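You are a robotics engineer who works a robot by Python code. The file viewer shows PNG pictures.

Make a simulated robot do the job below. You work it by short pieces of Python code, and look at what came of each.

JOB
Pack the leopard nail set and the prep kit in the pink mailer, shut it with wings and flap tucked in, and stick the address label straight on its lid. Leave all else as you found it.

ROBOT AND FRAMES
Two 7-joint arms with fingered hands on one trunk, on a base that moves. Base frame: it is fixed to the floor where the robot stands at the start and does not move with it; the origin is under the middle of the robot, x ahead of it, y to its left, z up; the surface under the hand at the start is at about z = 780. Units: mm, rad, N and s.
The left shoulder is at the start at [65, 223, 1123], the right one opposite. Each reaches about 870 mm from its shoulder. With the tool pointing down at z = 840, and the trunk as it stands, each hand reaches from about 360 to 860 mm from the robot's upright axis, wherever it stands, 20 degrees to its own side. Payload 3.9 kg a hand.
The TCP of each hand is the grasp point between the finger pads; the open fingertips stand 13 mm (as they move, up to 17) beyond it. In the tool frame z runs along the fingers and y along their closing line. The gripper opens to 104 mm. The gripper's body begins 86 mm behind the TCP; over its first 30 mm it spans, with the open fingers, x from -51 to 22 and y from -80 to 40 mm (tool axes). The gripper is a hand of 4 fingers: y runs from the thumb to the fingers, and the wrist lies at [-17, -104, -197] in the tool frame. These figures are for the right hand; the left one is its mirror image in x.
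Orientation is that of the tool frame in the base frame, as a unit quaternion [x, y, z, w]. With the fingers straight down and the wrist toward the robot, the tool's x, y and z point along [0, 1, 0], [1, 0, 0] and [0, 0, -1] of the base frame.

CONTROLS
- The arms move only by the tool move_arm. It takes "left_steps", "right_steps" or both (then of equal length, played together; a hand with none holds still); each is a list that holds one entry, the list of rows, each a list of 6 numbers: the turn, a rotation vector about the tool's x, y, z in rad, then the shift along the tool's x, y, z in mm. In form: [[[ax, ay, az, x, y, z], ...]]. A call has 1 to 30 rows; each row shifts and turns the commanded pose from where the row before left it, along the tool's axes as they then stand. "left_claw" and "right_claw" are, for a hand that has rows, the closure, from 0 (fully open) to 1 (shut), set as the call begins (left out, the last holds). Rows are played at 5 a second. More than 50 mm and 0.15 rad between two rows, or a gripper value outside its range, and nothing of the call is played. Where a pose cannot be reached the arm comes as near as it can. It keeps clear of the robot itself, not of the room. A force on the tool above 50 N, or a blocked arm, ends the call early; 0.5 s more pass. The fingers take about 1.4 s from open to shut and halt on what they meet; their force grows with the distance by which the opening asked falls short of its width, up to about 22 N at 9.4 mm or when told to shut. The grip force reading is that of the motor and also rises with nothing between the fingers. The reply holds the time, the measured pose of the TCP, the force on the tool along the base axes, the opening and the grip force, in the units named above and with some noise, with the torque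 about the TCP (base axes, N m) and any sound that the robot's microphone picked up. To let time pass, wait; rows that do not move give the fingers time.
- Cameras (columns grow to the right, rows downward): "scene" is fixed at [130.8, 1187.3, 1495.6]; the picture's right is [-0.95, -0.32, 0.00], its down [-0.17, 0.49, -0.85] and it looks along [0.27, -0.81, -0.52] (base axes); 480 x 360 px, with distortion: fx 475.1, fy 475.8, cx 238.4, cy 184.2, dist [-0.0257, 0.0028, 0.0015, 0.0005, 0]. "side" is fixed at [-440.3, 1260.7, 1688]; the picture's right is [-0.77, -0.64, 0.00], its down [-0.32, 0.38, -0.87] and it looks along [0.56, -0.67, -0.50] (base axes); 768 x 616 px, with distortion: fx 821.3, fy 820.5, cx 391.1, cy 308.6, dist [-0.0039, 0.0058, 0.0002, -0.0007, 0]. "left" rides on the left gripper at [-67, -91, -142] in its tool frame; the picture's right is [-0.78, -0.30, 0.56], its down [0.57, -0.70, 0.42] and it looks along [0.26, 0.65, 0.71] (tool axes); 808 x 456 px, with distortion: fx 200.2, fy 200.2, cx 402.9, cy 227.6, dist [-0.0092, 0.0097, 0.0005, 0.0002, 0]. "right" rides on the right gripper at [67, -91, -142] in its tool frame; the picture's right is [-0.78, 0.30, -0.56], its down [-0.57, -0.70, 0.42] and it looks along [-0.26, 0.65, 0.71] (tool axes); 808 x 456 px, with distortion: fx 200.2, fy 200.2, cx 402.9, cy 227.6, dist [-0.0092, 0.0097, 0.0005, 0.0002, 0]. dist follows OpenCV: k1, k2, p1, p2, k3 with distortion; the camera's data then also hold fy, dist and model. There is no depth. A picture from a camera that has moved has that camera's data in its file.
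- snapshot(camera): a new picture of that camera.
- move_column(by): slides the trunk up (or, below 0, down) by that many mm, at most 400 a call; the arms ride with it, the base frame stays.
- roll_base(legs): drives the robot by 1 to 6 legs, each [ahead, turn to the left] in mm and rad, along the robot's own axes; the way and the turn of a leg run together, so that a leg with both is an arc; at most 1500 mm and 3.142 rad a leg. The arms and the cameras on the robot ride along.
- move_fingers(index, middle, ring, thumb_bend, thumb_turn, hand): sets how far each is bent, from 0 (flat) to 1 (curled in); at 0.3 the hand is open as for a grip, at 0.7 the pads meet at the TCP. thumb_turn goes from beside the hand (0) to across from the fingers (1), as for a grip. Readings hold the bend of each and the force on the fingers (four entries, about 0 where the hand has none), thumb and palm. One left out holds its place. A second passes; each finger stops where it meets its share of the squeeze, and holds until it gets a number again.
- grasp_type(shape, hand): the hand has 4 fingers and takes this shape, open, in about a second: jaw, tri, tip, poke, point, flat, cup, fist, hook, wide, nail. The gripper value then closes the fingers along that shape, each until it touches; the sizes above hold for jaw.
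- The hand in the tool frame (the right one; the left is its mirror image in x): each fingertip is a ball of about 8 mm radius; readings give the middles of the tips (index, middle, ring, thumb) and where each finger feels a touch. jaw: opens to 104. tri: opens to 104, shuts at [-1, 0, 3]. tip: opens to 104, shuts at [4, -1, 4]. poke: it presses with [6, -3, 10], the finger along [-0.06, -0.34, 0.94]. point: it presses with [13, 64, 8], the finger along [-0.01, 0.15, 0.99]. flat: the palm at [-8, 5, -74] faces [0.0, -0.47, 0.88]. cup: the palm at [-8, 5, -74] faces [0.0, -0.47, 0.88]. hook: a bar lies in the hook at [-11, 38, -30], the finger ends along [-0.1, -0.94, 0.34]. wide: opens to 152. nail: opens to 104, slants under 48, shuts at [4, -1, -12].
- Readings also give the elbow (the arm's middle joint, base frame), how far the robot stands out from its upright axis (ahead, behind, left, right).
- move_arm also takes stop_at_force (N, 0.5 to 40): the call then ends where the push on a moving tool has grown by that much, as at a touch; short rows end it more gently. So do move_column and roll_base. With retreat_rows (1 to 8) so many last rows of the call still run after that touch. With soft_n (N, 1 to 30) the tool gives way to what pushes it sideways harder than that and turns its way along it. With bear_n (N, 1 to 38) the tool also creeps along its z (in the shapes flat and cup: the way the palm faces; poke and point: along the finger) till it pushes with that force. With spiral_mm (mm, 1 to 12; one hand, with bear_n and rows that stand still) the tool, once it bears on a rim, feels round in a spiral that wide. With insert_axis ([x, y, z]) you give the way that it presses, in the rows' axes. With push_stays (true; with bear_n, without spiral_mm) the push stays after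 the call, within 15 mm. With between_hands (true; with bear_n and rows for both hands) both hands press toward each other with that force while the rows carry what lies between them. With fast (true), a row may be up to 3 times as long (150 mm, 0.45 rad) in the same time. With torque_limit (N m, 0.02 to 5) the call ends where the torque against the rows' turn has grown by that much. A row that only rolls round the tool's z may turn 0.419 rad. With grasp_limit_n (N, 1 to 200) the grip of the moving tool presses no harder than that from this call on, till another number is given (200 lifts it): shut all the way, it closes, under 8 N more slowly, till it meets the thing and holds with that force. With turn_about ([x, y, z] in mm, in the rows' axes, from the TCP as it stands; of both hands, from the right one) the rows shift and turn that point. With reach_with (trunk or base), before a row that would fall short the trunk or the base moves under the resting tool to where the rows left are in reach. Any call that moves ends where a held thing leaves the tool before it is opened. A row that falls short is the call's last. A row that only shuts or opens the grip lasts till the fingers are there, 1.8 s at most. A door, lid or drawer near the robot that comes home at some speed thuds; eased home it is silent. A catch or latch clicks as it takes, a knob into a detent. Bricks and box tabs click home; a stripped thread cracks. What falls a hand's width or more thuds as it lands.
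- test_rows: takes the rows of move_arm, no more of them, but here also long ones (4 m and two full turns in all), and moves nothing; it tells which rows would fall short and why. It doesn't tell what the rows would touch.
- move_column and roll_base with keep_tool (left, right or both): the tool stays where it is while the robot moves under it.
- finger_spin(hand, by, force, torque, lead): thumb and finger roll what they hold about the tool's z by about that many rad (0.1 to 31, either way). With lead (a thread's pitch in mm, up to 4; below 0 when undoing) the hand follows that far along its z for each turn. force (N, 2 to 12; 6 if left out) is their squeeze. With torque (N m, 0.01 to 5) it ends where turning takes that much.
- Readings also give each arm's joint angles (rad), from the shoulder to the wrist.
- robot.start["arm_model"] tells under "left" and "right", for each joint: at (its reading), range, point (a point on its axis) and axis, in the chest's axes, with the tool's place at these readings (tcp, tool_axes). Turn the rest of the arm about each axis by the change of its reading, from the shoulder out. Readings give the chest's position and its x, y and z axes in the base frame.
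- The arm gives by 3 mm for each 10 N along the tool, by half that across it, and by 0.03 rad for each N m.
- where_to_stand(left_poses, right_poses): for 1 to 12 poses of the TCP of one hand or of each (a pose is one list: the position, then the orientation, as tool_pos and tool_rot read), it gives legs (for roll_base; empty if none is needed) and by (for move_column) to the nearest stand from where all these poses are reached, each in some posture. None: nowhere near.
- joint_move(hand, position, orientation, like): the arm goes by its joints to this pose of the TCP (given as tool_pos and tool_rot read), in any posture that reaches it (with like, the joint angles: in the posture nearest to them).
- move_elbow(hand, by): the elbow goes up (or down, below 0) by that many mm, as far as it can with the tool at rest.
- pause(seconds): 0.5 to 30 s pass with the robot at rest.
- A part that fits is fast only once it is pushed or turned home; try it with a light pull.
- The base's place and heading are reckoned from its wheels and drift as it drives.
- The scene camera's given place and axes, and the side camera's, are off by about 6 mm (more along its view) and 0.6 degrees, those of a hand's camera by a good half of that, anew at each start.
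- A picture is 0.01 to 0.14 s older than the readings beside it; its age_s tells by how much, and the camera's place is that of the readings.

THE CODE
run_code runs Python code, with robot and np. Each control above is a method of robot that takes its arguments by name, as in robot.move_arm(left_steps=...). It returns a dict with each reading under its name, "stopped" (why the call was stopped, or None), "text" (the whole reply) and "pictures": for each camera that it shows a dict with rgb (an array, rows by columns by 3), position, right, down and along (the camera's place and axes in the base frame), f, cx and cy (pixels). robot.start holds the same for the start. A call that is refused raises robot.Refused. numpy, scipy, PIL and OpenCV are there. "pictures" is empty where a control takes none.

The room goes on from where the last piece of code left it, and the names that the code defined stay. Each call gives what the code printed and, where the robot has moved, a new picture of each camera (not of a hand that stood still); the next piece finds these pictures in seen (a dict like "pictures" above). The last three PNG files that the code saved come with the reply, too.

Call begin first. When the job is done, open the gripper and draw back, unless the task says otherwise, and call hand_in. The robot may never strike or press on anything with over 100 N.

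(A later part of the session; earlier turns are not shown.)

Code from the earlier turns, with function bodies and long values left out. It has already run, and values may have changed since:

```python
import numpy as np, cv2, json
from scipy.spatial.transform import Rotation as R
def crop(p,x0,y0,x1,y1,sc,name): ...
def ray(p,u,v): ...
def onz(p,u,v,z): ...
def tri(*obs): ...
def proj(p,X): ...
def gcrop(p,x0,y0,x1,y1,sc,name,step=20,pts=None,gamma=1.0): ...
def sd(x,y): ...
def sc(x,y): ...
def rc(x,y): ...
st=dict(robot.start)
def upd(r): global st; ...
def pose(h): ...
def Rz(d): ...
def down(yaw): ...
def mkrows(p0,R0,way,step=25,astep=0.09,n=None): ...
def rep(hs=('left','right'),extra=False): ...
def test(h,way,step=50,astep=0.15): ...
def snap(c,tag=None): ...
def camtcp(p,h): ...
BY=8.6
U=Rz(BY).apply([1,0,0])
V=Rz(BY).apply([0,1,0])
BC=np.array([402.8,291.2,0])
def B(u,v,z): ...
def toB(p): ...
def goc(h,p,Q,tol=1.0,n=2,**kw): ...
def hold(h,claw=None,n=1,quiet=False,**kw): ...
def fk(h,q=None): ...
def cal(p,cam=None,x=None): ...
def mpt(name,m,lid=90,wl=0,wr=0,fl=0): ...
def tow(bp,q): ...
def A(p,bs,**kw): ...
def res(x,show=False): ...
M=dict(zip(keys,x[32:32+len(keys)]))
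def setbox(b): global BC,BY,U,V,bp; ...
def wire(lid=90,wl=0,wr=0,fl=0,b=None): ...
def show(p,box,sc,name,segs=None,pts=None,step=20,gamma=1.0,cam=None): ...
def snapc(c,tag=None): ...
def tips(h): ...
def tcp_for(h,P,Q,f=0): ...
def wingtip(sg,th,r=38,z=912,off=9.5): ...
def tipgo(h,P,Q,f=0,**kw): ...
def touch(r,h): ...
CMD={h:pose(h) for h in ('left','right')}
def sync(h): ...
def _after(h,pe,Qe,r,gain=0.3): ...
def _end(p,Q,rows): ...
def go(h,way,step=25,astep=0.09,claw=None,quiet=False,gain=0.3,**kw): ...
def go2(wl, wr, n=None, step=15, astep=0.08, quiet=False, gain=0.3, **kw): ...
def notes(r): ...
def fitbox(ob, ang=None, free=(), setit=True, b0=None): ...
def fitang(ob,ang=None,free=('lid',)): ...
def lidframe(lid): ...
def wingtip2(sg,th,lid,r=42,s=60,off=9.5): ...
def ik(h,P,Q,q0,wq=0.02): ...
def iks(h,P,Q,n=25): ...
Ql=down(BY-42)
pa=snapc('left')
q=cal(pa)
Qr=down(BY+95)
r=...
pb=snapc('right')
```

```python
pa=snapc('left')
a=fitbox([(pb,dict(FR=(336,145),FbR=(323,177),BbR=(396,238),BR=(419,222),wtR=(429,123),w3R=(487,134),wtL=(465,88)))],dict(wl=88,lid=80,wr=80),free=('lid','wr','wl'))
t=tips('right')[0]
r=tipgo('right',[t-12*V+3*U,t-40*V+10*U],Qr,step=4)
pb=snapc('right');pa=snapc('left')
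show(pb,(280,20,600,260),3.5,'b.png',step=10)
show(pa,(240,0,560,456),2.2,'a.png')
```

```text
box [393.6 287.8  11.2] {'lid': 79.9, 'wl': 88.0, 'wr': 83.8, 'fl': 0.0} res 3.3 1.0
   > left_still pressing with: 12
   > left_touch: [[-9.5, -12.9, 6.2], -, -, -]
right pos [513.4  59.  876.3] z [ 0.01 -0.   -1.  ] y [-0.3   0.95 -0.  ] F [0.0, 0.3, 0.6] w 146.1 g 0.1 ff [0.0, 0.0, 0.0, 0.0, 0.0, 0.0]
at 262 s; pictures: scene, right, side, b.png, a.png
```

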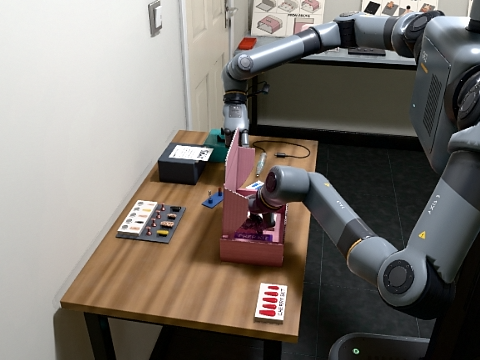

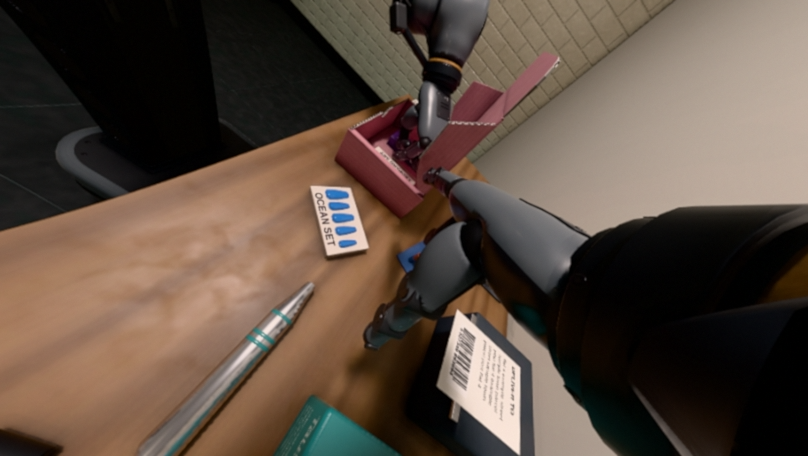

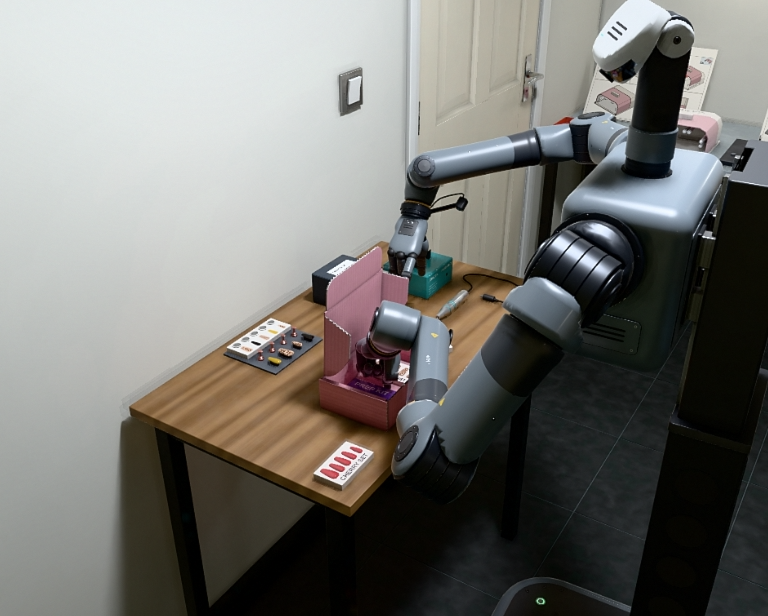

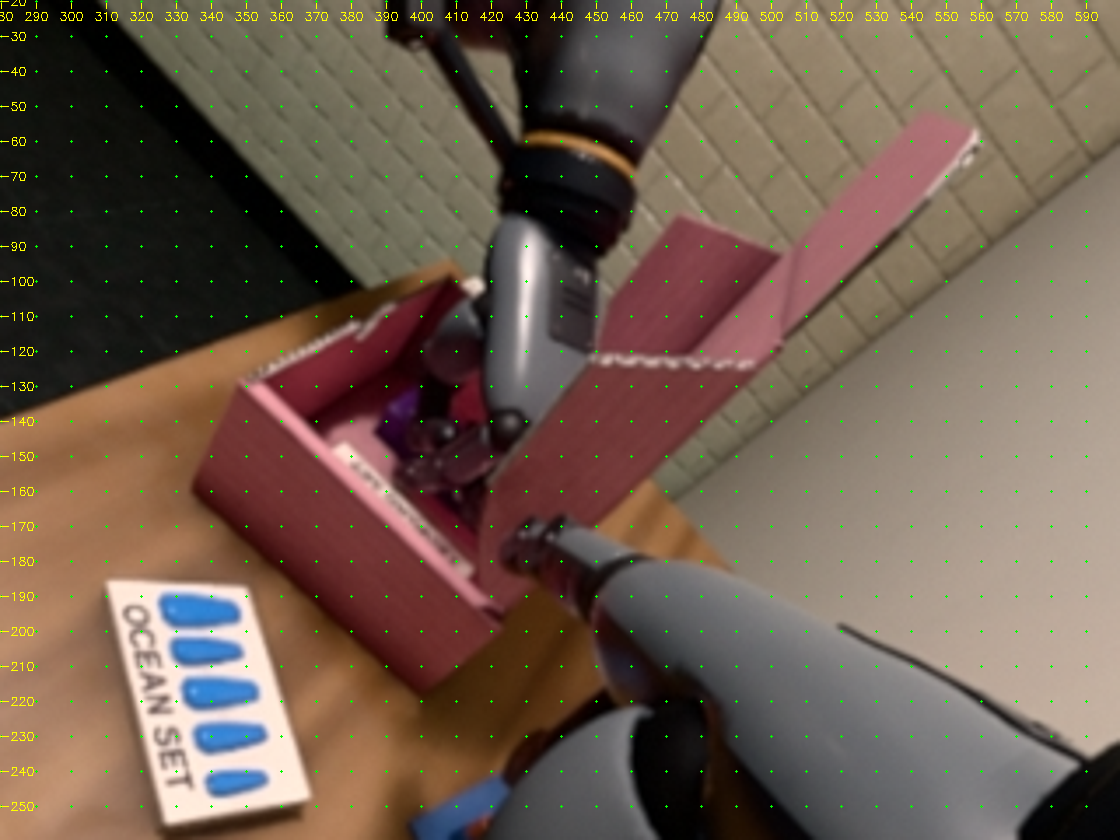

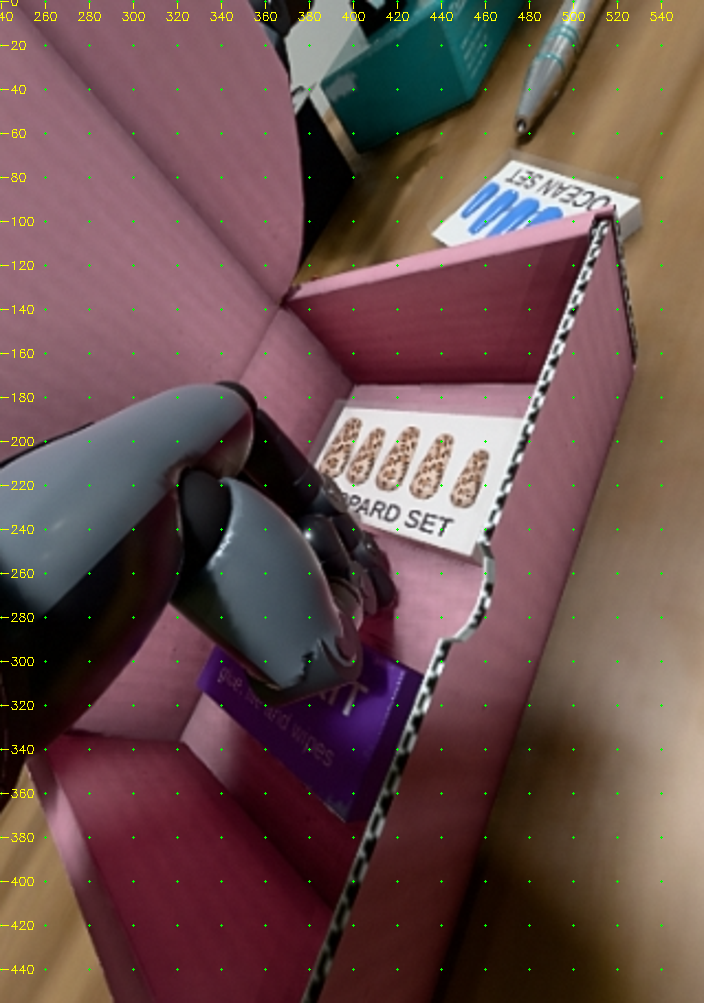

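```python
a=fitbox([(pb,dict(FR=(348,129),FbR=(334,159),BbR=(400.5,218),BR=(423,198),wtR=(448,122),w3R=(494,124),wtL=(473.5,81))),(pa,dict(FR=(517,93),FbR=(528,163),BR=(371,131)))],dict(wl=88,lid=86,wr=60),free=('lid','wr','wl'))
Qr=down(BY+80)
tipgo('right',[wingtip2(-1,a['wr'],a['lid'],r=36,s=72,off=22)],Qr,step=6,quiet=True)
for th,lid in ((60,85),(78,83),(95,85),(110,87),(122,89),(135,90)):
    r=tipgo('right',wingtip2(-1,th,lid,r=36,s=72),Qr,step=3,quiet=True)
    print(th,toB(tips('right')[0]),st['right_finger forces'],st['right_force'],touch(r,'right'),st['left_force'],st['left_bend'])
pb=snapc('right');show(pb,(280,20,600,260),3,'a.png',wire(lid=90,wl=88,wr=135),step=10)
r=tipgo('right',[wingtip2(-1,100,90,r=36,s=72),B(20,-150,915)],Qr,step=5)
pb2=snapc('right');show(pb2,(280,20,600,260),3.5,'b.png',step=10)
```

```text
box [394.7 284.7  11.1] {'lid': 86.4, 'wl': 95.6, 'wr': 50.7, 'fl': 0.0} res 2.5 1.1
60 [  36.5 -125.7  910.4] [0.6, 0.1, 0.0, 0.0, 0.0, 0.0] [0.0, 0.1, 0.5] ['right_touch: [[21.7, 105.3, -26.6], -, -, -]'] [-1.1, 0.3, 11.8] [0.76, 0.93, 0.95, 1.0, 1.0]
78 [  25.9 -115.8  909.2] [2.0, 0.1, 0.1, 0.0, 0.1, 0.0] [0.1, -1.7, 0.2] ['right_touch: [[22.5, 105.4, -27.2], -, -, -]'] [-1.7, -0.1, 11.3] [0.76, 0.93, 0.95, 1.0, 1.0]
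95 [  27.2 -105.6  910.2] [2.2, 0.1, 0.1, 0.0, 0.0, 0.0] [1.7, -2.8, 0.2] ['right_touch: [[22.3, 105.1, -25.4], -, -, -]'] [-0.8, -0.8, 11.5] [0.76, 0.93, 0.95, 1.0, 1.0]
110 [ 26.2 -97.6 910. ] [2.5, 0.1, 0.1, 0.0, 0.0, 0.1] [0.5, -2.9, -0.6] ['right_touch: [[12.5, 105.6, -26.6], -, -, -]'] [-0.8, -0.3, 11.2] [0.76, 0.93, 0.95, 1.0, 1.0]
122 [ 31.1 -87.5 916.8] [2.3, 0.0, 0.0, 0.0, 0.0, 0.0] [-0.3, -2.6, 0.1] ['right_touch: [[13.3, 105.9, -26.2], -, -, -]'] [-0.4, 0.5, 11.4] [0.76, 0.93, 0.95, 1.0, 1.0]
135 [ 34.2 -81.4 912.9] [2.5, 0.0, 0.0, 0.0, 0.0, 0.0] [-0.2, -2.7, 1.2] ['right_touch: [[13.2, 105.4, -27.1], -, -, -]'] [0.4, -0.8, 11.8] [0.76, 0.93, 0.95, 1.0, 1.0]
   > left_still pressing with: 12
   > left_touch: [[-10.3, -12.6, 4.5], -, -, -]
right pos [460.6  45.8 891.7] z [ 0.   -0.01 -1.  ] y [-0.02  1.   -0.01] F [0.3, -0.4, 0.4] w 143.7 g 0.1 ff [0.0, 0.1, 0.0, 0.0, 0.1, 0.1]
at 275 s; pictures: scene, right, side, a.png, b.png
```

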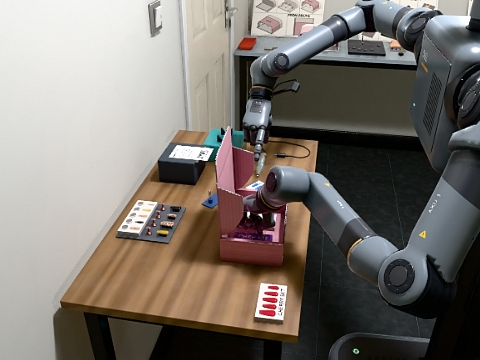

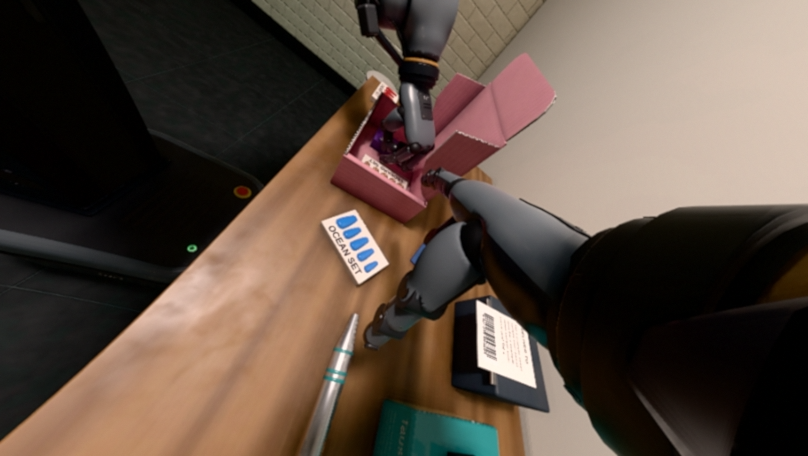

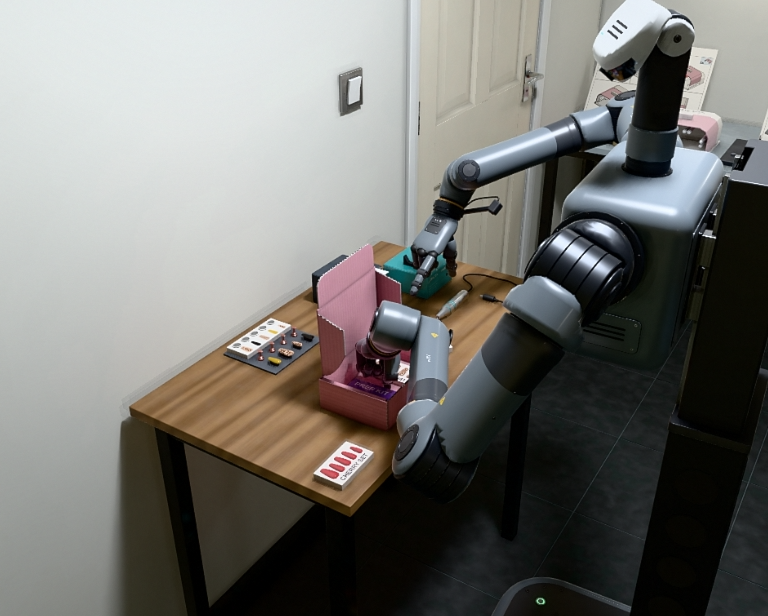

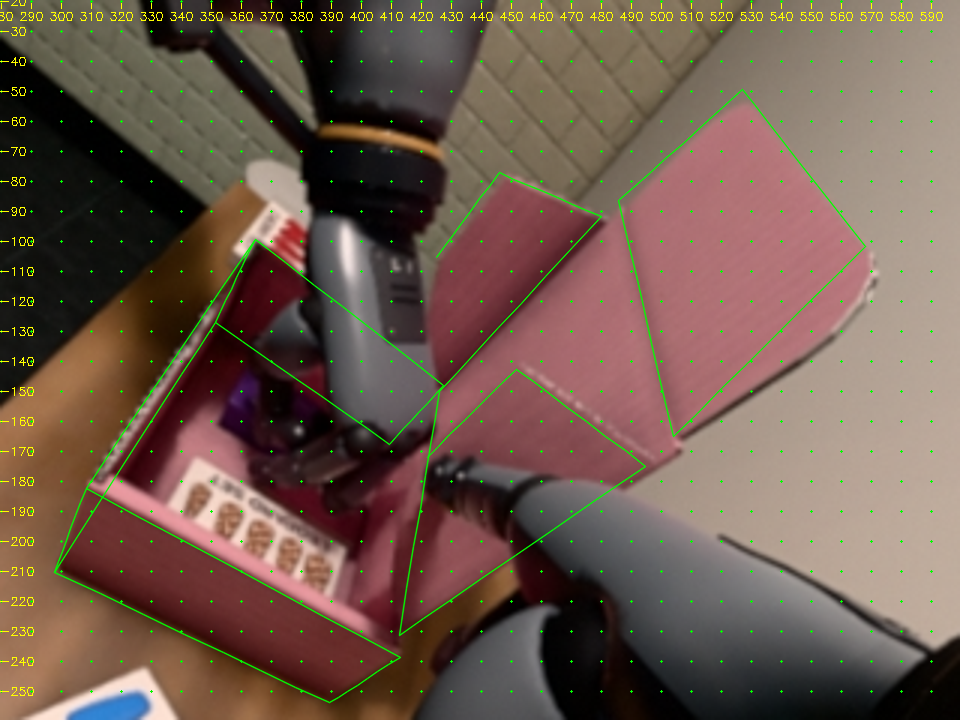

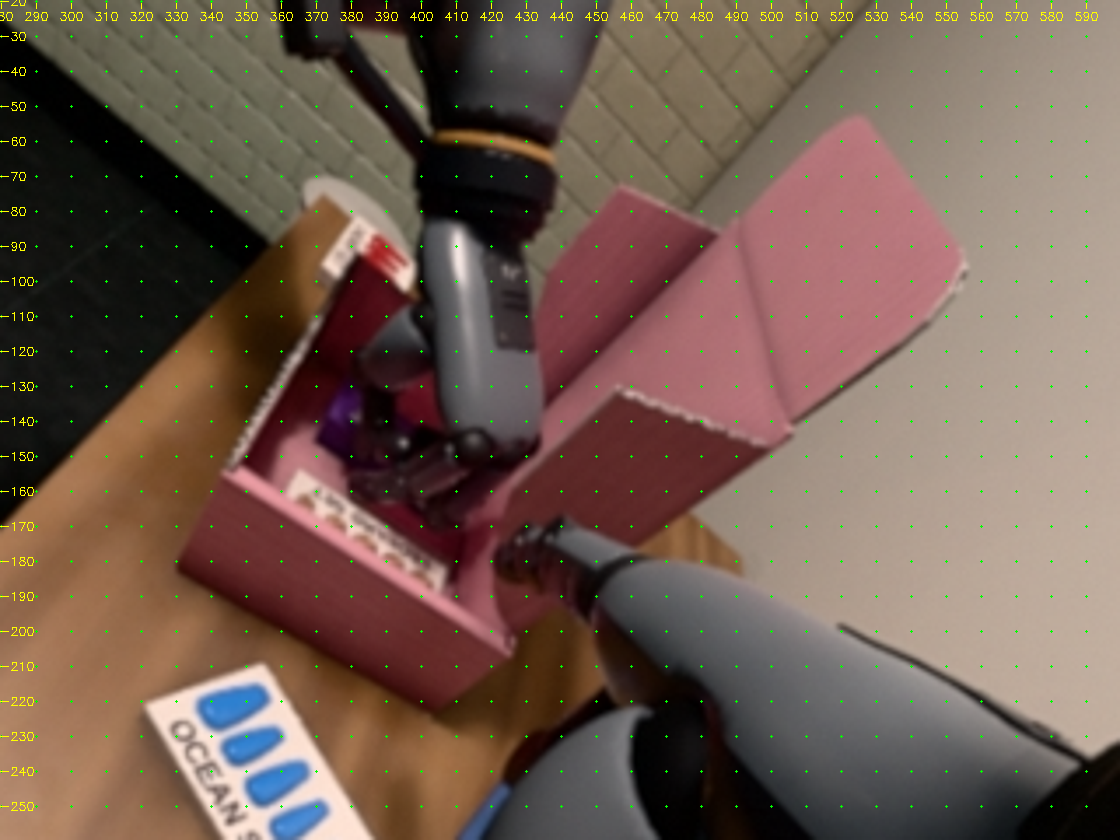

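```python
pa=snapc('left')
a=fitbox([(pb2,dict(FR=(343.5,155),FbR=(330.5,182),BbR=(405,223),BR=(425,208),wtR=(456,131),w3R=(499,147),wtL=(456.5,72.5),ltL=(491,82),ltR=(505,141),FL=(381,91))),(pa,dict(FR=(517,93),FbR=(528,163),BR=(371,131)))],dict(wl=88,lid=90,wr=100),free=('lid','wr','wl'))
HS=np.array([[-17,-104,-197,48],[-17,-68,-150,40],[-10,-25,-105,36],[-12,10,-78,32],[-11,15,-35,18],[-32,12,-38,18],[8,-55,-35,14],[5,-45,-80,22],[67,-91,-142,25],[12,30,-62,12]],float)
def spheres(h,P=None,Q=None):
    if P is None: P,Q=pose(h)
    s_=HS.copy()
    if h=='left': s_[:,0]*=-1
    s_=np.vstack([s_,np.c_[np.array(st[h+'_fingertips']),[9]*4]])
    return np.c_[P+Q.apply(s_[:,:3]),s_[:,3]]
def hh(sa,sb):
    d=np.linalg.norm(sa[:,None,:3]-sb[None,:,:3],axis=2)-sa[:,None,3]-sb[None,:,3]
    i=np.unravel_index(d.argmin(),d.shape);return round(d.min()),tuple(int(x) for x in i)
def ori(yaw,pitch=0,roll=0):
    # pitch>0 raises the fingers' far (tool +y) side
    return down(yaw)*R.from_euler('x',-pitch,degrees=True)*R.from_euler('y',roll,degrees=True)
Qf=ori(BY+35,28);print(Qf.apply([0,0.86,0.5]).round(2))
def flappt(phi,lid,r,v,off=0):
    o,e,nn=lidframe(lid);f=np.radians(phi)
    return o+e*M['Ll']+V*v+(e*np.cos(f)+nn*np.sin(f))*r+(e*np.sin(f)-nn*np.cos(f))*off
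way=[]
for phi in (0,30,60,90):
    P=tcp_for('right',flappt(phi,90,55,-55)+[0,0,8],Qf);way.append((P,Qf))
    s_=spheres('right',P,Qf);print(phi,hh(s_,spheres('left')))
print(toB(s_[:,:3]))
pre=[(B(-20,-260,1000),down(BY+70)),(tcp_for('right',B(40,-110,1080),Qf),Qf)]
test('right',pre+way)
```

```text
box [396.4 284.   10.5] {'lid': 93.0, 'wl': 93.4, 'wr': 87.5, 'fl': 0.0} res 1.9 0.8
[ 0.7   0.71 -0.04]
0 (130, (13, 3))
30 (120, (10, 1))
60 (100, (10, 1))
90 (80, (10, 2))
[[-177.3 -229.7 1044.8]
 [-133.2 -198.8 1020.2]
 [ -88.8 -159.2 1000.6]
 [ -52.  -135.8  993.2]
 [ -32.4 -120.9  957.6]
 [ -23.7 -140.4  958.8]
 [ -93.9 -140.8  924.7]
 [-102.3 -150.3  969.1]
 [-194.9 -139.5 1002.3]
 [ -45.1 -101.7  988.5]
 [  13.2  -55.   985.8]
 [ -56.5 -137.7  966. ]
 [ -50.2 -156.   969.2]
 [ -79.6 -140.8  890.5]]
every row is in reach
right fingertips at the last pose, as now bent (base frame): [[420.0, 233.0, 984.0], [366.0, 138.0, 965.0], [376.0, 122.0, 968.0], [344.0, 132.0, 890.0]]
at 275 s; pictures: scene, side
```

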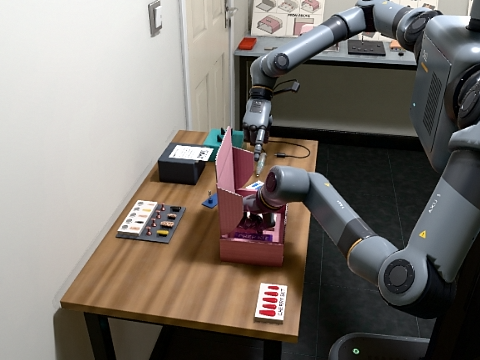

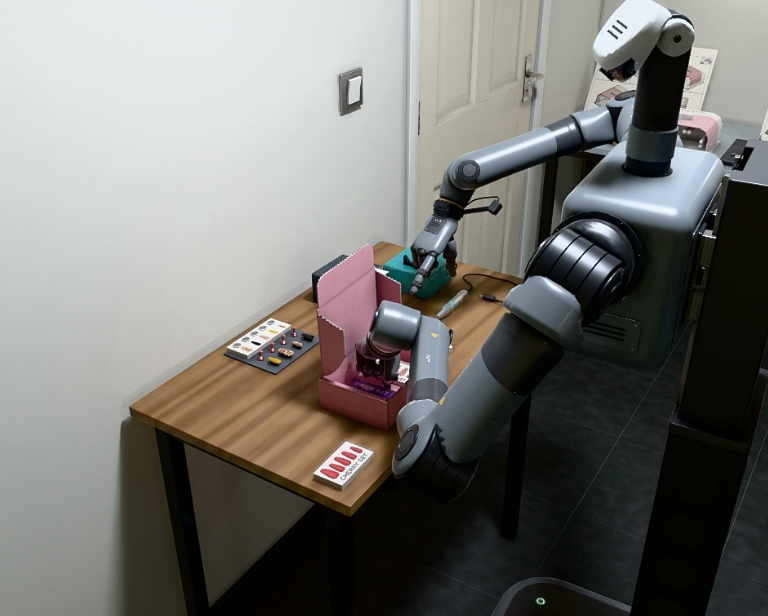

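```python
r=tipgo('right',[B(0,-175,960)],Qr,step=15,quiet=True)
r=go('right',pre,step=25)
pb=snapc('right');show(pb,(140,100,560,456),3,'b.png',wire(lid=93,wl=90,wr=90),step=10)
print(toB(tips('right')))
```

```text
> left_still pressing with: 12
   > left_touch: [[-9.9, -12.2, 5.4], -, -, -]
right pos [ 419.   121.6 1011.5] z [ 0.33  0.33 -0.88] y [0.62 0.63 0.47] F [-0.1, -1.1, 0.7] w 143.7 g 0.0 ff [0.0, 0.0, 0.0, 0.0, 0.1, 0.1]
[[  42.2 -108.6 1077.3]
 [ -27.7 -191.2 1058. ]
 [ -21.4 -209.6 1061.3]
 [ -51.1 -194.5  982.6]]
at 280 s; pictures: scene, right, side, b.png
```

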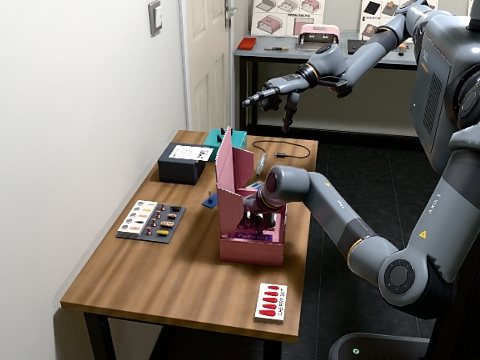

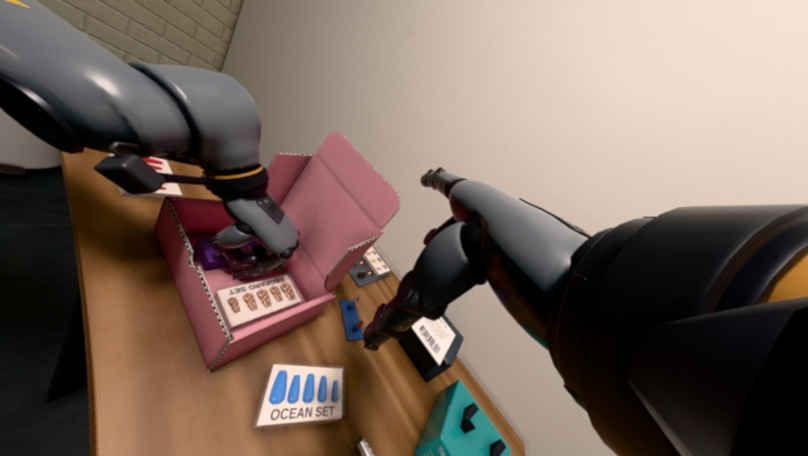

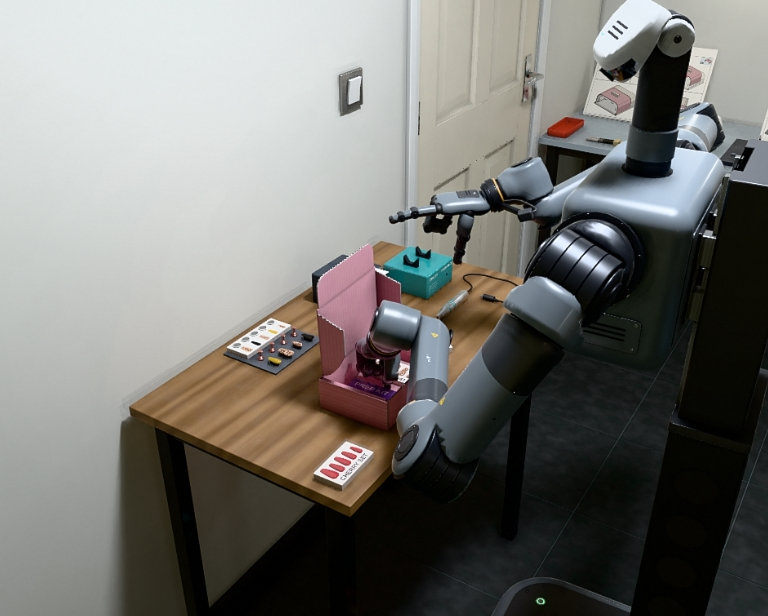

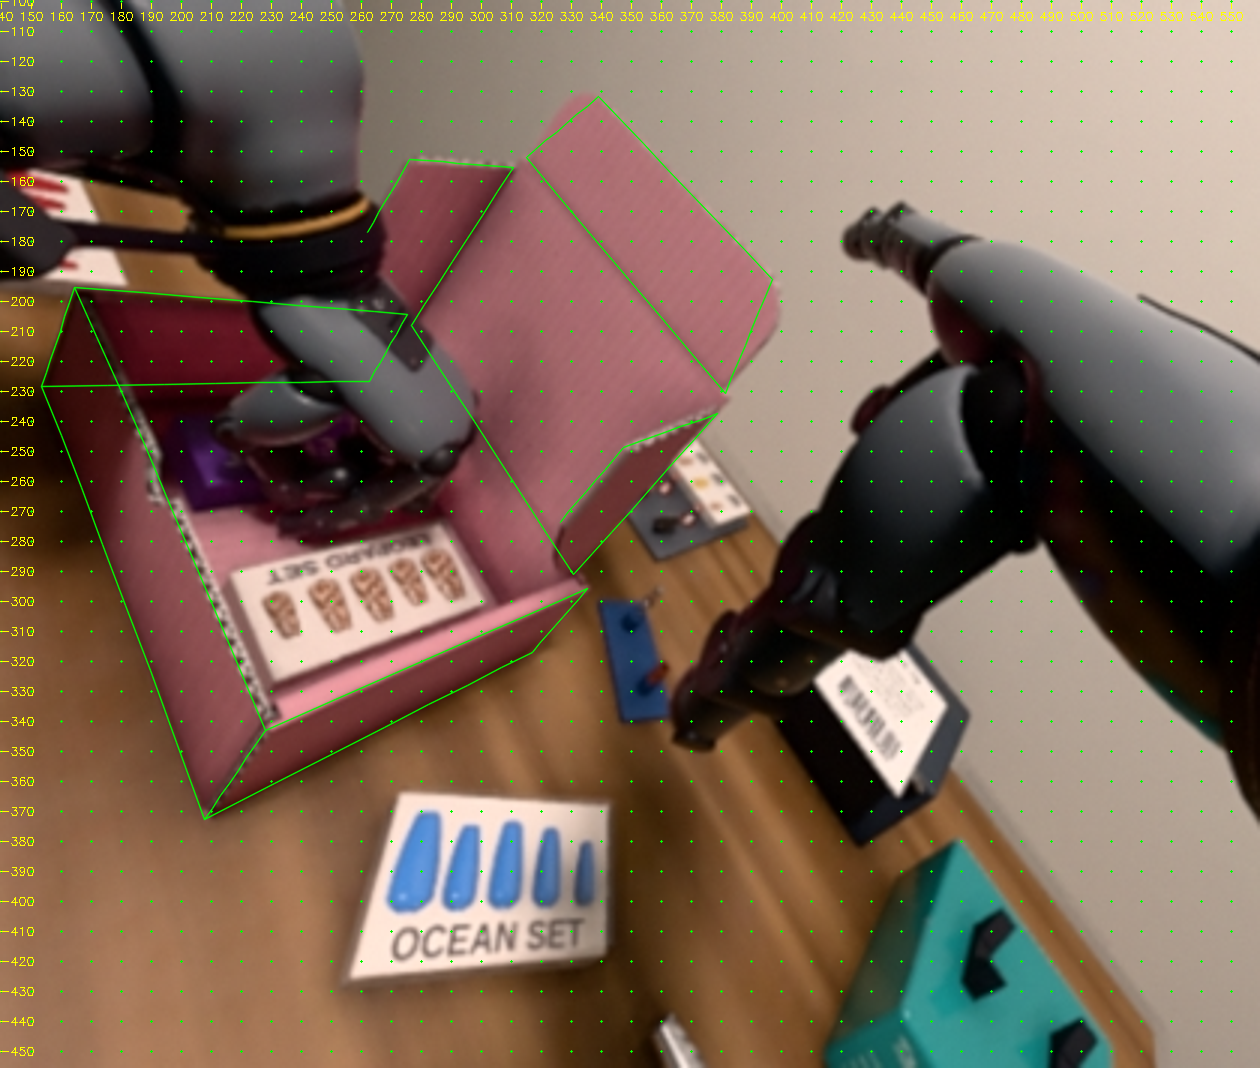

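```python
fd=Rz(BY+35).apply([1,0,0])
def edge(phi,lid,dz=0,v=-55): return flappt(phi,lid,55,v)+12*fd+[0,0,8.5+dz]
tipgo('right',[edge(0,93,25),edge(0,93,10)],Qf,step=12,quiet=True)
tipgo('right',[edge(0,93,10)],Qf,quiet=True)
print(toB(tips('right')[0]),toB(edge(0,93)))
r=tipgo('right',[edge(0,93,-8)],Qf,step=1.5,stop_at_force=2.5)
print(toB(tips('right')[0]))
pb=snapc('right');show(pb,(260,100,520,330),4,'b.png',wire(lid=93,wl=90,wr=90),step=10)
```

```text
[  88.   -47.8 1051.3] [  88.1  -48.1 1041. ]
   > left_still pressing with: 12
   > left_touch: [[-10.5, -11.3, 6.2], -, -, -]
   > right_touch: [[15.8, 80.6, -29.4], -, -, -]
   > stopped in row 13 (right hand): the force on the tool changed by as much as was asked; the commanded pose now lies on the row's line, as far along as the tool got
right pos [451.3 190.1 972.3] z [ 0.33  0.34 -0.88] y [0.61 0.63 0.48] F [0.6, 0.8, 4.2] w 141.3 g 1.9 ff [4.5, 0.0, 0.0, 0.1, 0.1, 0.0]
STOPPED stopped in row 13 (right hand): the force on the tool changed by as much as was asked; the commanded pose now lies on the row's line, as far along as the tool got
[  86.5  -48.9 1035.5]
at 286 s; pictures: scene, right, side, b.png
```

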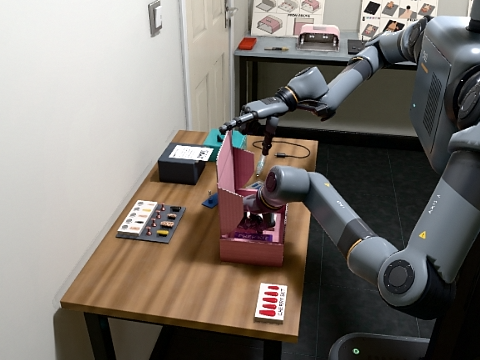

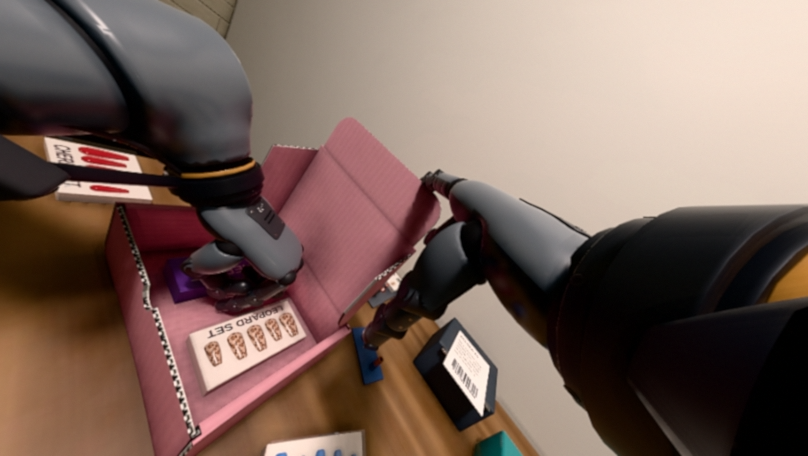

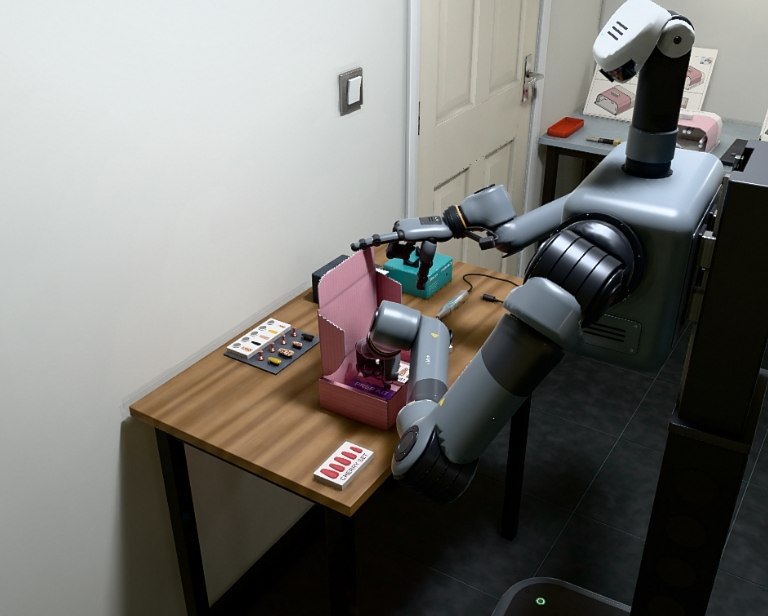

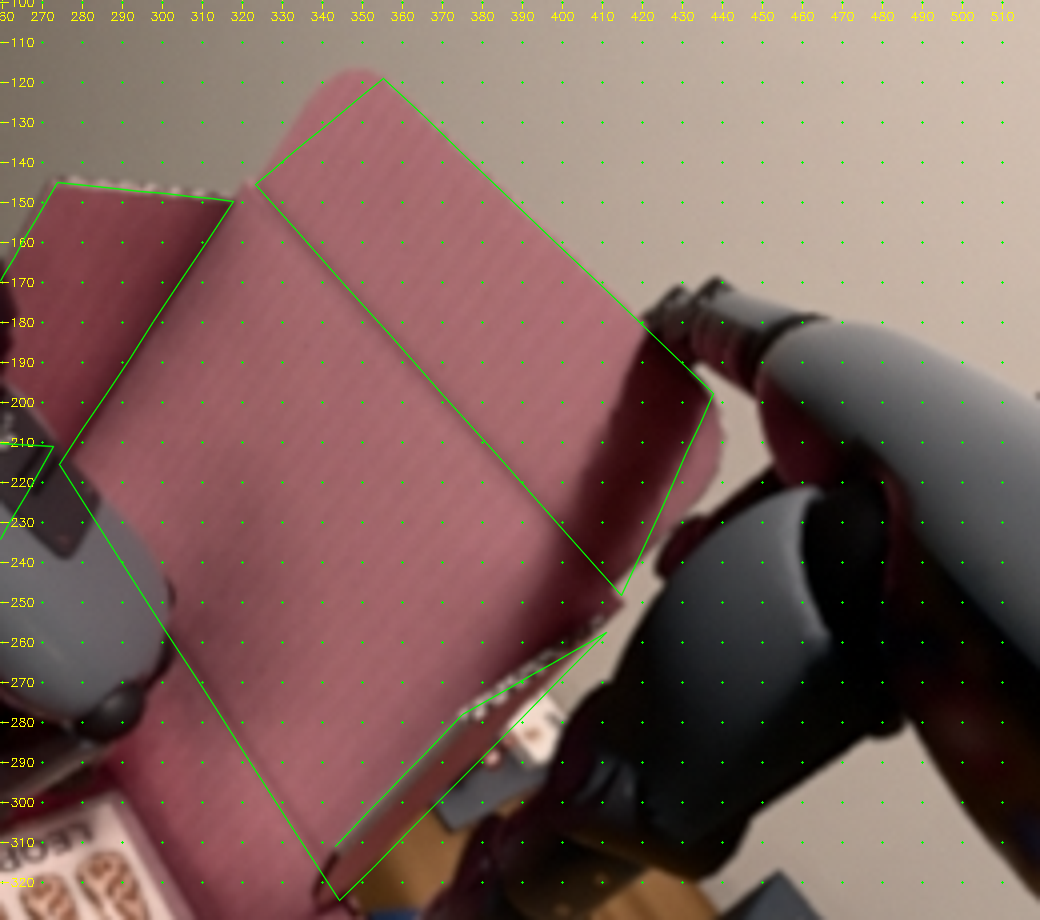

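```python
P0f,_=CMD['right']
def fstep(phi,lid,dz=0):
    d=flappt(phi,lid,53,-55)-flappt(0,93,53,-55)+[0,0,dz]
    r=go('right',[(P0f+d,Qf)],step=2.5,quiet=True,gain=0,stop_at_force=12)
    print(phi,lid,toB(tips('right')[0]),st['right_finger forces'][0],toB(BC+np.array(st['right_force'])),touch(r,'right'))
    return r
for phi,lid,dz in ((8,89,-1),(20,90,-3),(32,91,-3)):
    r=fstep(phi,lid,dz)
    if r['stopped']: break
pb=snapc('right');show(pb,(260,100,520,330),4,'b.png',wire(lid=91,wl=90,wr=90,fl=32),step=10)
```

```text
8 89 [  69.6  -44.2 1040.2] 0.1 [ 0.1 -0.1  0.7] []
20 90 [  61.   -44.8 1039. ] 4.8 [-0.5  0.3  4.3] ['right_touch: [[17.0, 91.3, -29.3], -, -, -]']
32 91 [  52.7  -45.3 1036.5] 9.1 [-0.2 -0.5  9.5] ['right_touch: [[17.1, 85.8, -31.5], -, -, -]']
at 291 s; pictures: scene, right, side, b.png
```

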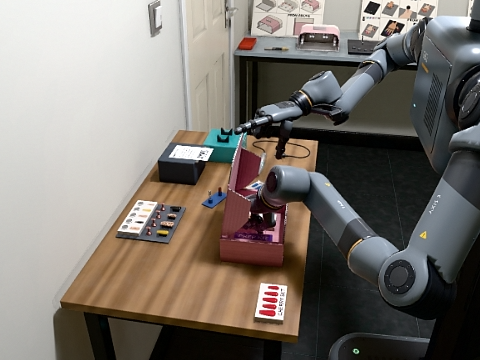

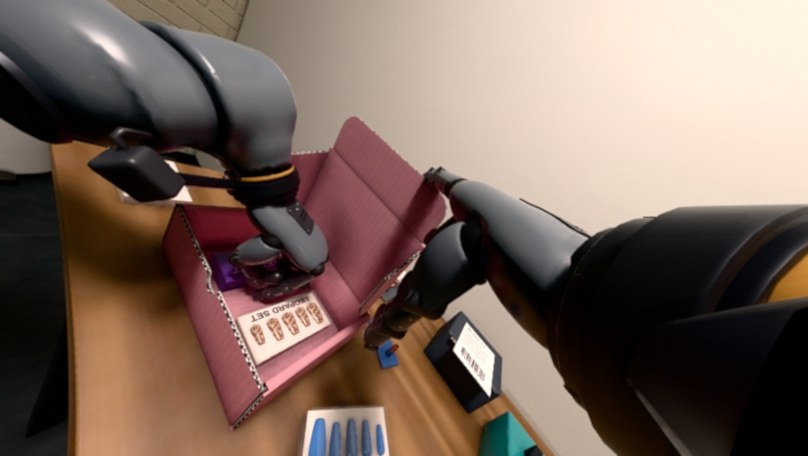

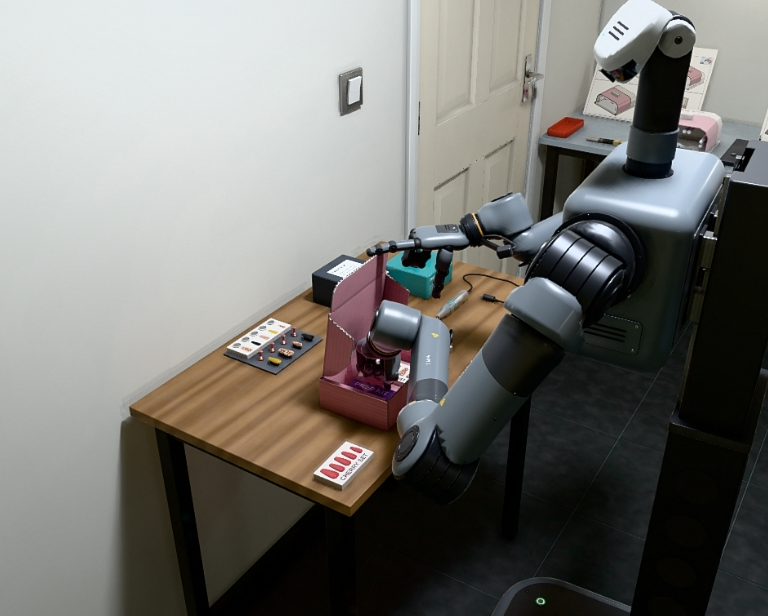

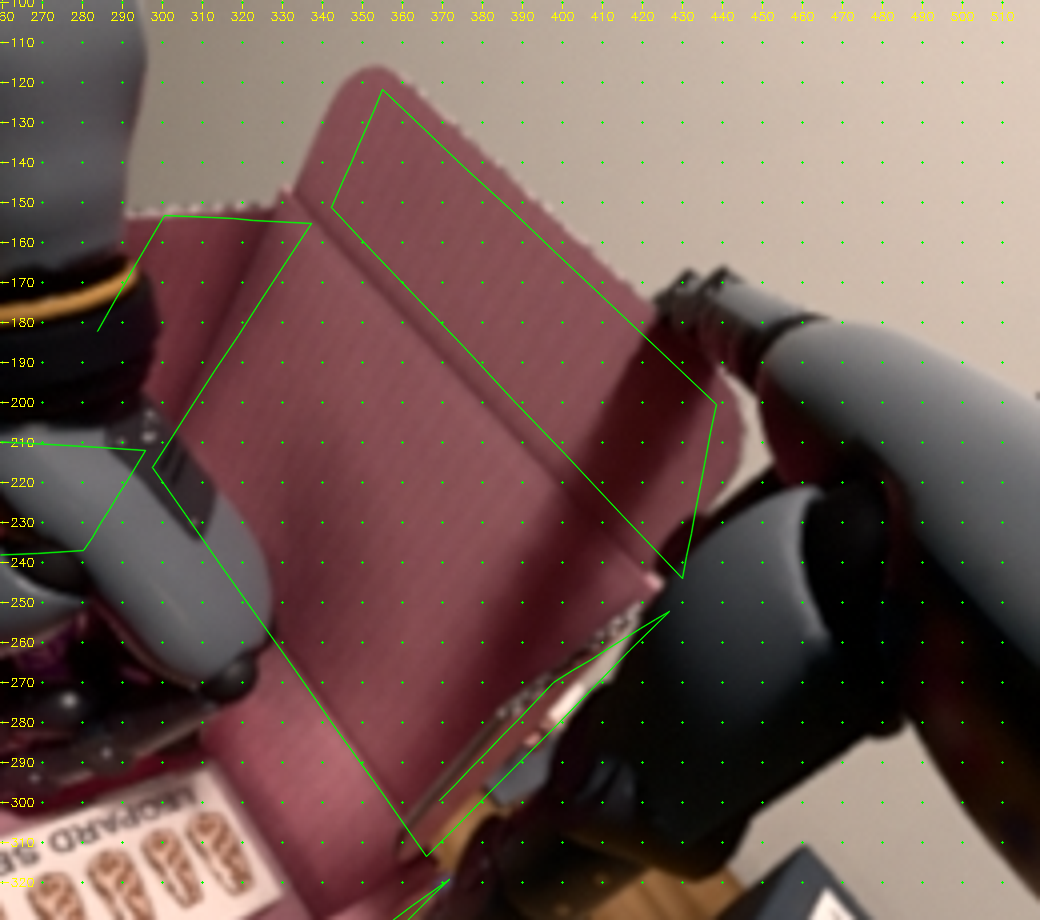

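```python
def dstep(du,dz,Q=None,f=8):
    p,Q0=CMD['right']
    r=go('right',[(p+du*U+[0,0,dz],Q or Q0)],step=2,quiet=True,gain=0,stop_at_force=f)
    print(toB(tips('right')[0]),st['right_finger forces'][:3],toB(BC+np.array(st['right_force'])),touch(r,'right'))
    return r
for du,dz in ((0,-4),(0,-4),(-2,-4),(-2,-4)):
    r=dstep(du,dz)
    if r['stopped'] or st['right_finger forces'][0]>15 or st['right_finger forces'][0]<0.5: break
pb=snapc('right');show(pb,(260,100,520,330),4,'b.png',wire(lid=91,wl=90,wr=90,fl=45),step=10)
```

```text
[  51.8  -45.3 1035.4] [10.5, 0.0, 0.0] [-0.2  0.9 10.6] ['right_touch: [[16.8, 86.6, -32.3], -, -, -]']
[  52.3  -45.6 1035.3] [10.5, 0.0, 0.0] [-0.8 -0.3 10.7] ['right_touch: [[17.8, 89.0, -35.2], -, -, -]']
[  49.3  -43.6 1035.9] [11.3, 0.0, 0.0] [-1.6 -1.  12. ] ['right_touch: [[15.0, 88.6, -40.5], -, -, -]']
[  47.8  -45.5 1037. ] [8.4, 0.0, 0.1] [-0.3  0.1  8.6] ['right_touch: [[16.1, 90.8, -45.6], -, -, -]']
at 295 s; pictures: scene, right, side, b.png
```

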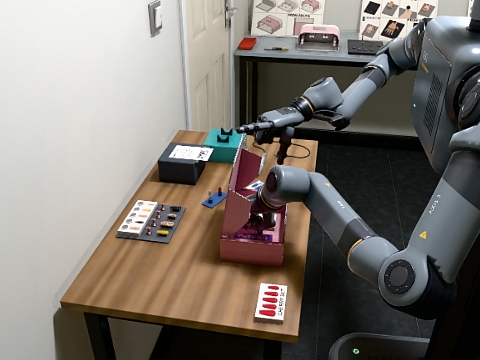

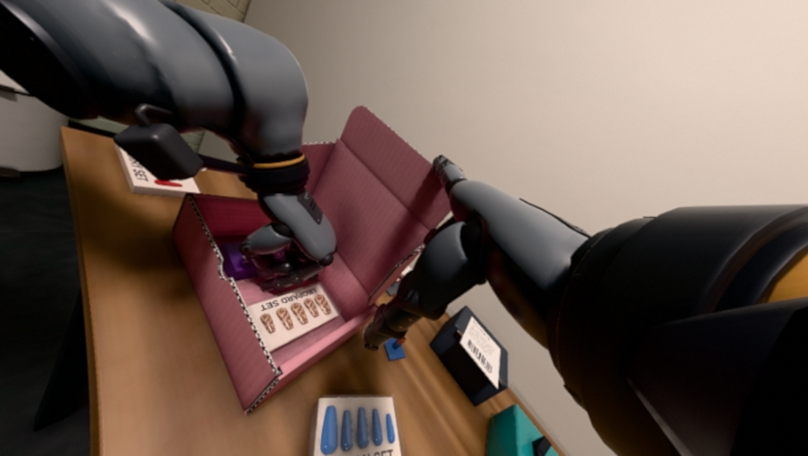

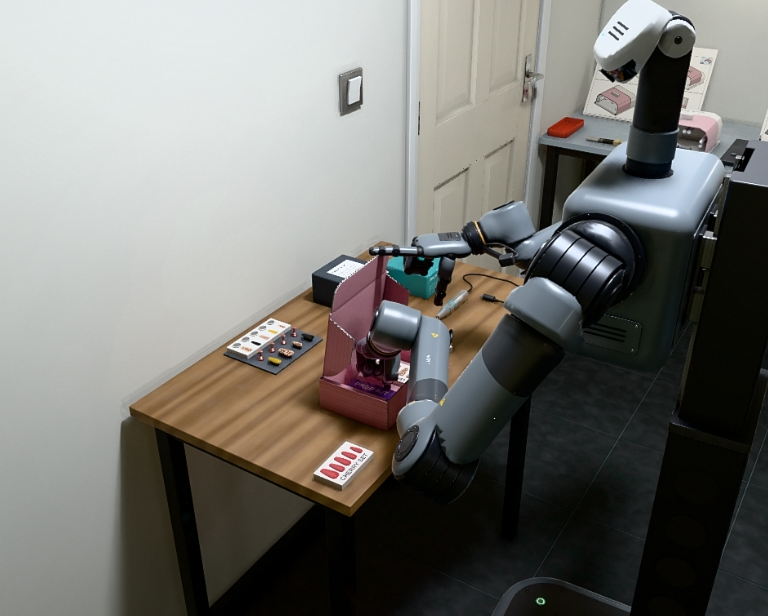

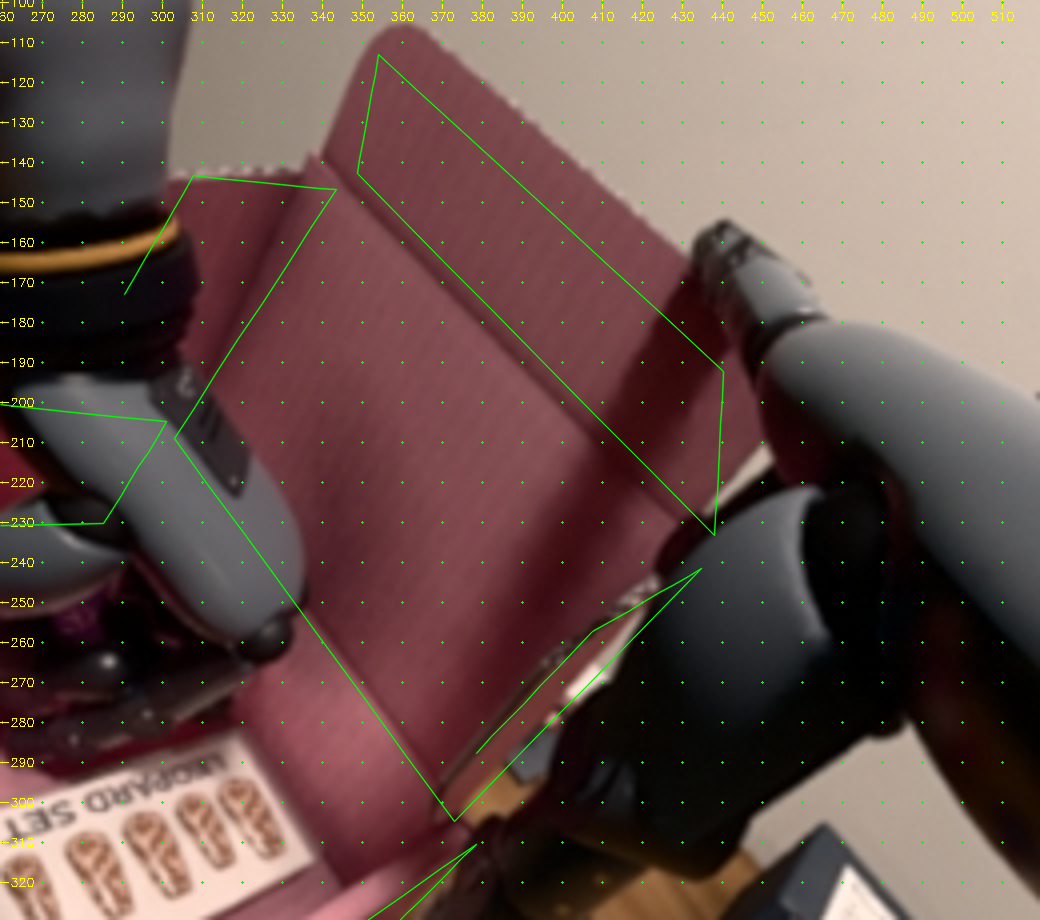

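```python
p,Q=CMD['right']
r=go('right',[(p+[0,0,25],Q),(p+[0,0,55],Q)],step=5,quiet=True)
r=upd(robot.pause(seconds=2));rep(['right'],True)
Qf=ori(BY+15,28);fd=Rz(BY+15).apply([1,0,0])
def edge(phi,lid,dz=0,v=-50): return flappt(phi,lid,53,v)+40*fd+[0,0,8.5+dz]
for phi in (0,30,60,90):
    P=tcp_for('right',edge(phi,90),Qf); print(phi,hh(spheres('right',P,Qf),spheres('left')))
test('right',[(tcp_for('right',edge(phi,90,dz),Qf),Qf) for phi,dz in ((0,30),(0,0),(45,0),(90,0))])
pb=snapc('right');show(pb,(200,100,520,400),3.5,'b.png',wire(lid=90,wl=90,wr=90,fl=0),step=10)
```

```text
right pos [414.9 184.6 997.6] z [ 0.33  0.33 -0.89] y [0.62 0.63 0.46] F [0.1, 0.7, 0.0] w 143.6 g 0.0 ff [0.0, 0.1, 0.1, 0.1, 0.0, 0.1]
   tips [[17.0, 94.3, -24.2], [-10.9, -7.0, -56.2], [-29.6, -10.2, -61.6], [-0.2, -60.7, 0.7]] bend [0.0, 1.0, 1.0, 0.3, 0.97] q [0.295, 1.44, -0.862, 2.506, -0.082, -0.576, 1.304] elbow [177.4, -279.5, 1163.9]
0 (80, (13, 2))
30 (80, (13, 2))
60 (66, (6, 8))
90 (60, (8, 8))
every row is in reach
right fingertips at the last pose, as now bent (base frame): [[457.0, 254.0, 987.0], [374.0, 183.0, 968.0], [378.0, 164.0, 971.0], [351.0, 185.0, 893.0]]
at 300 s; pictures: scene, right, side, b.png
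```

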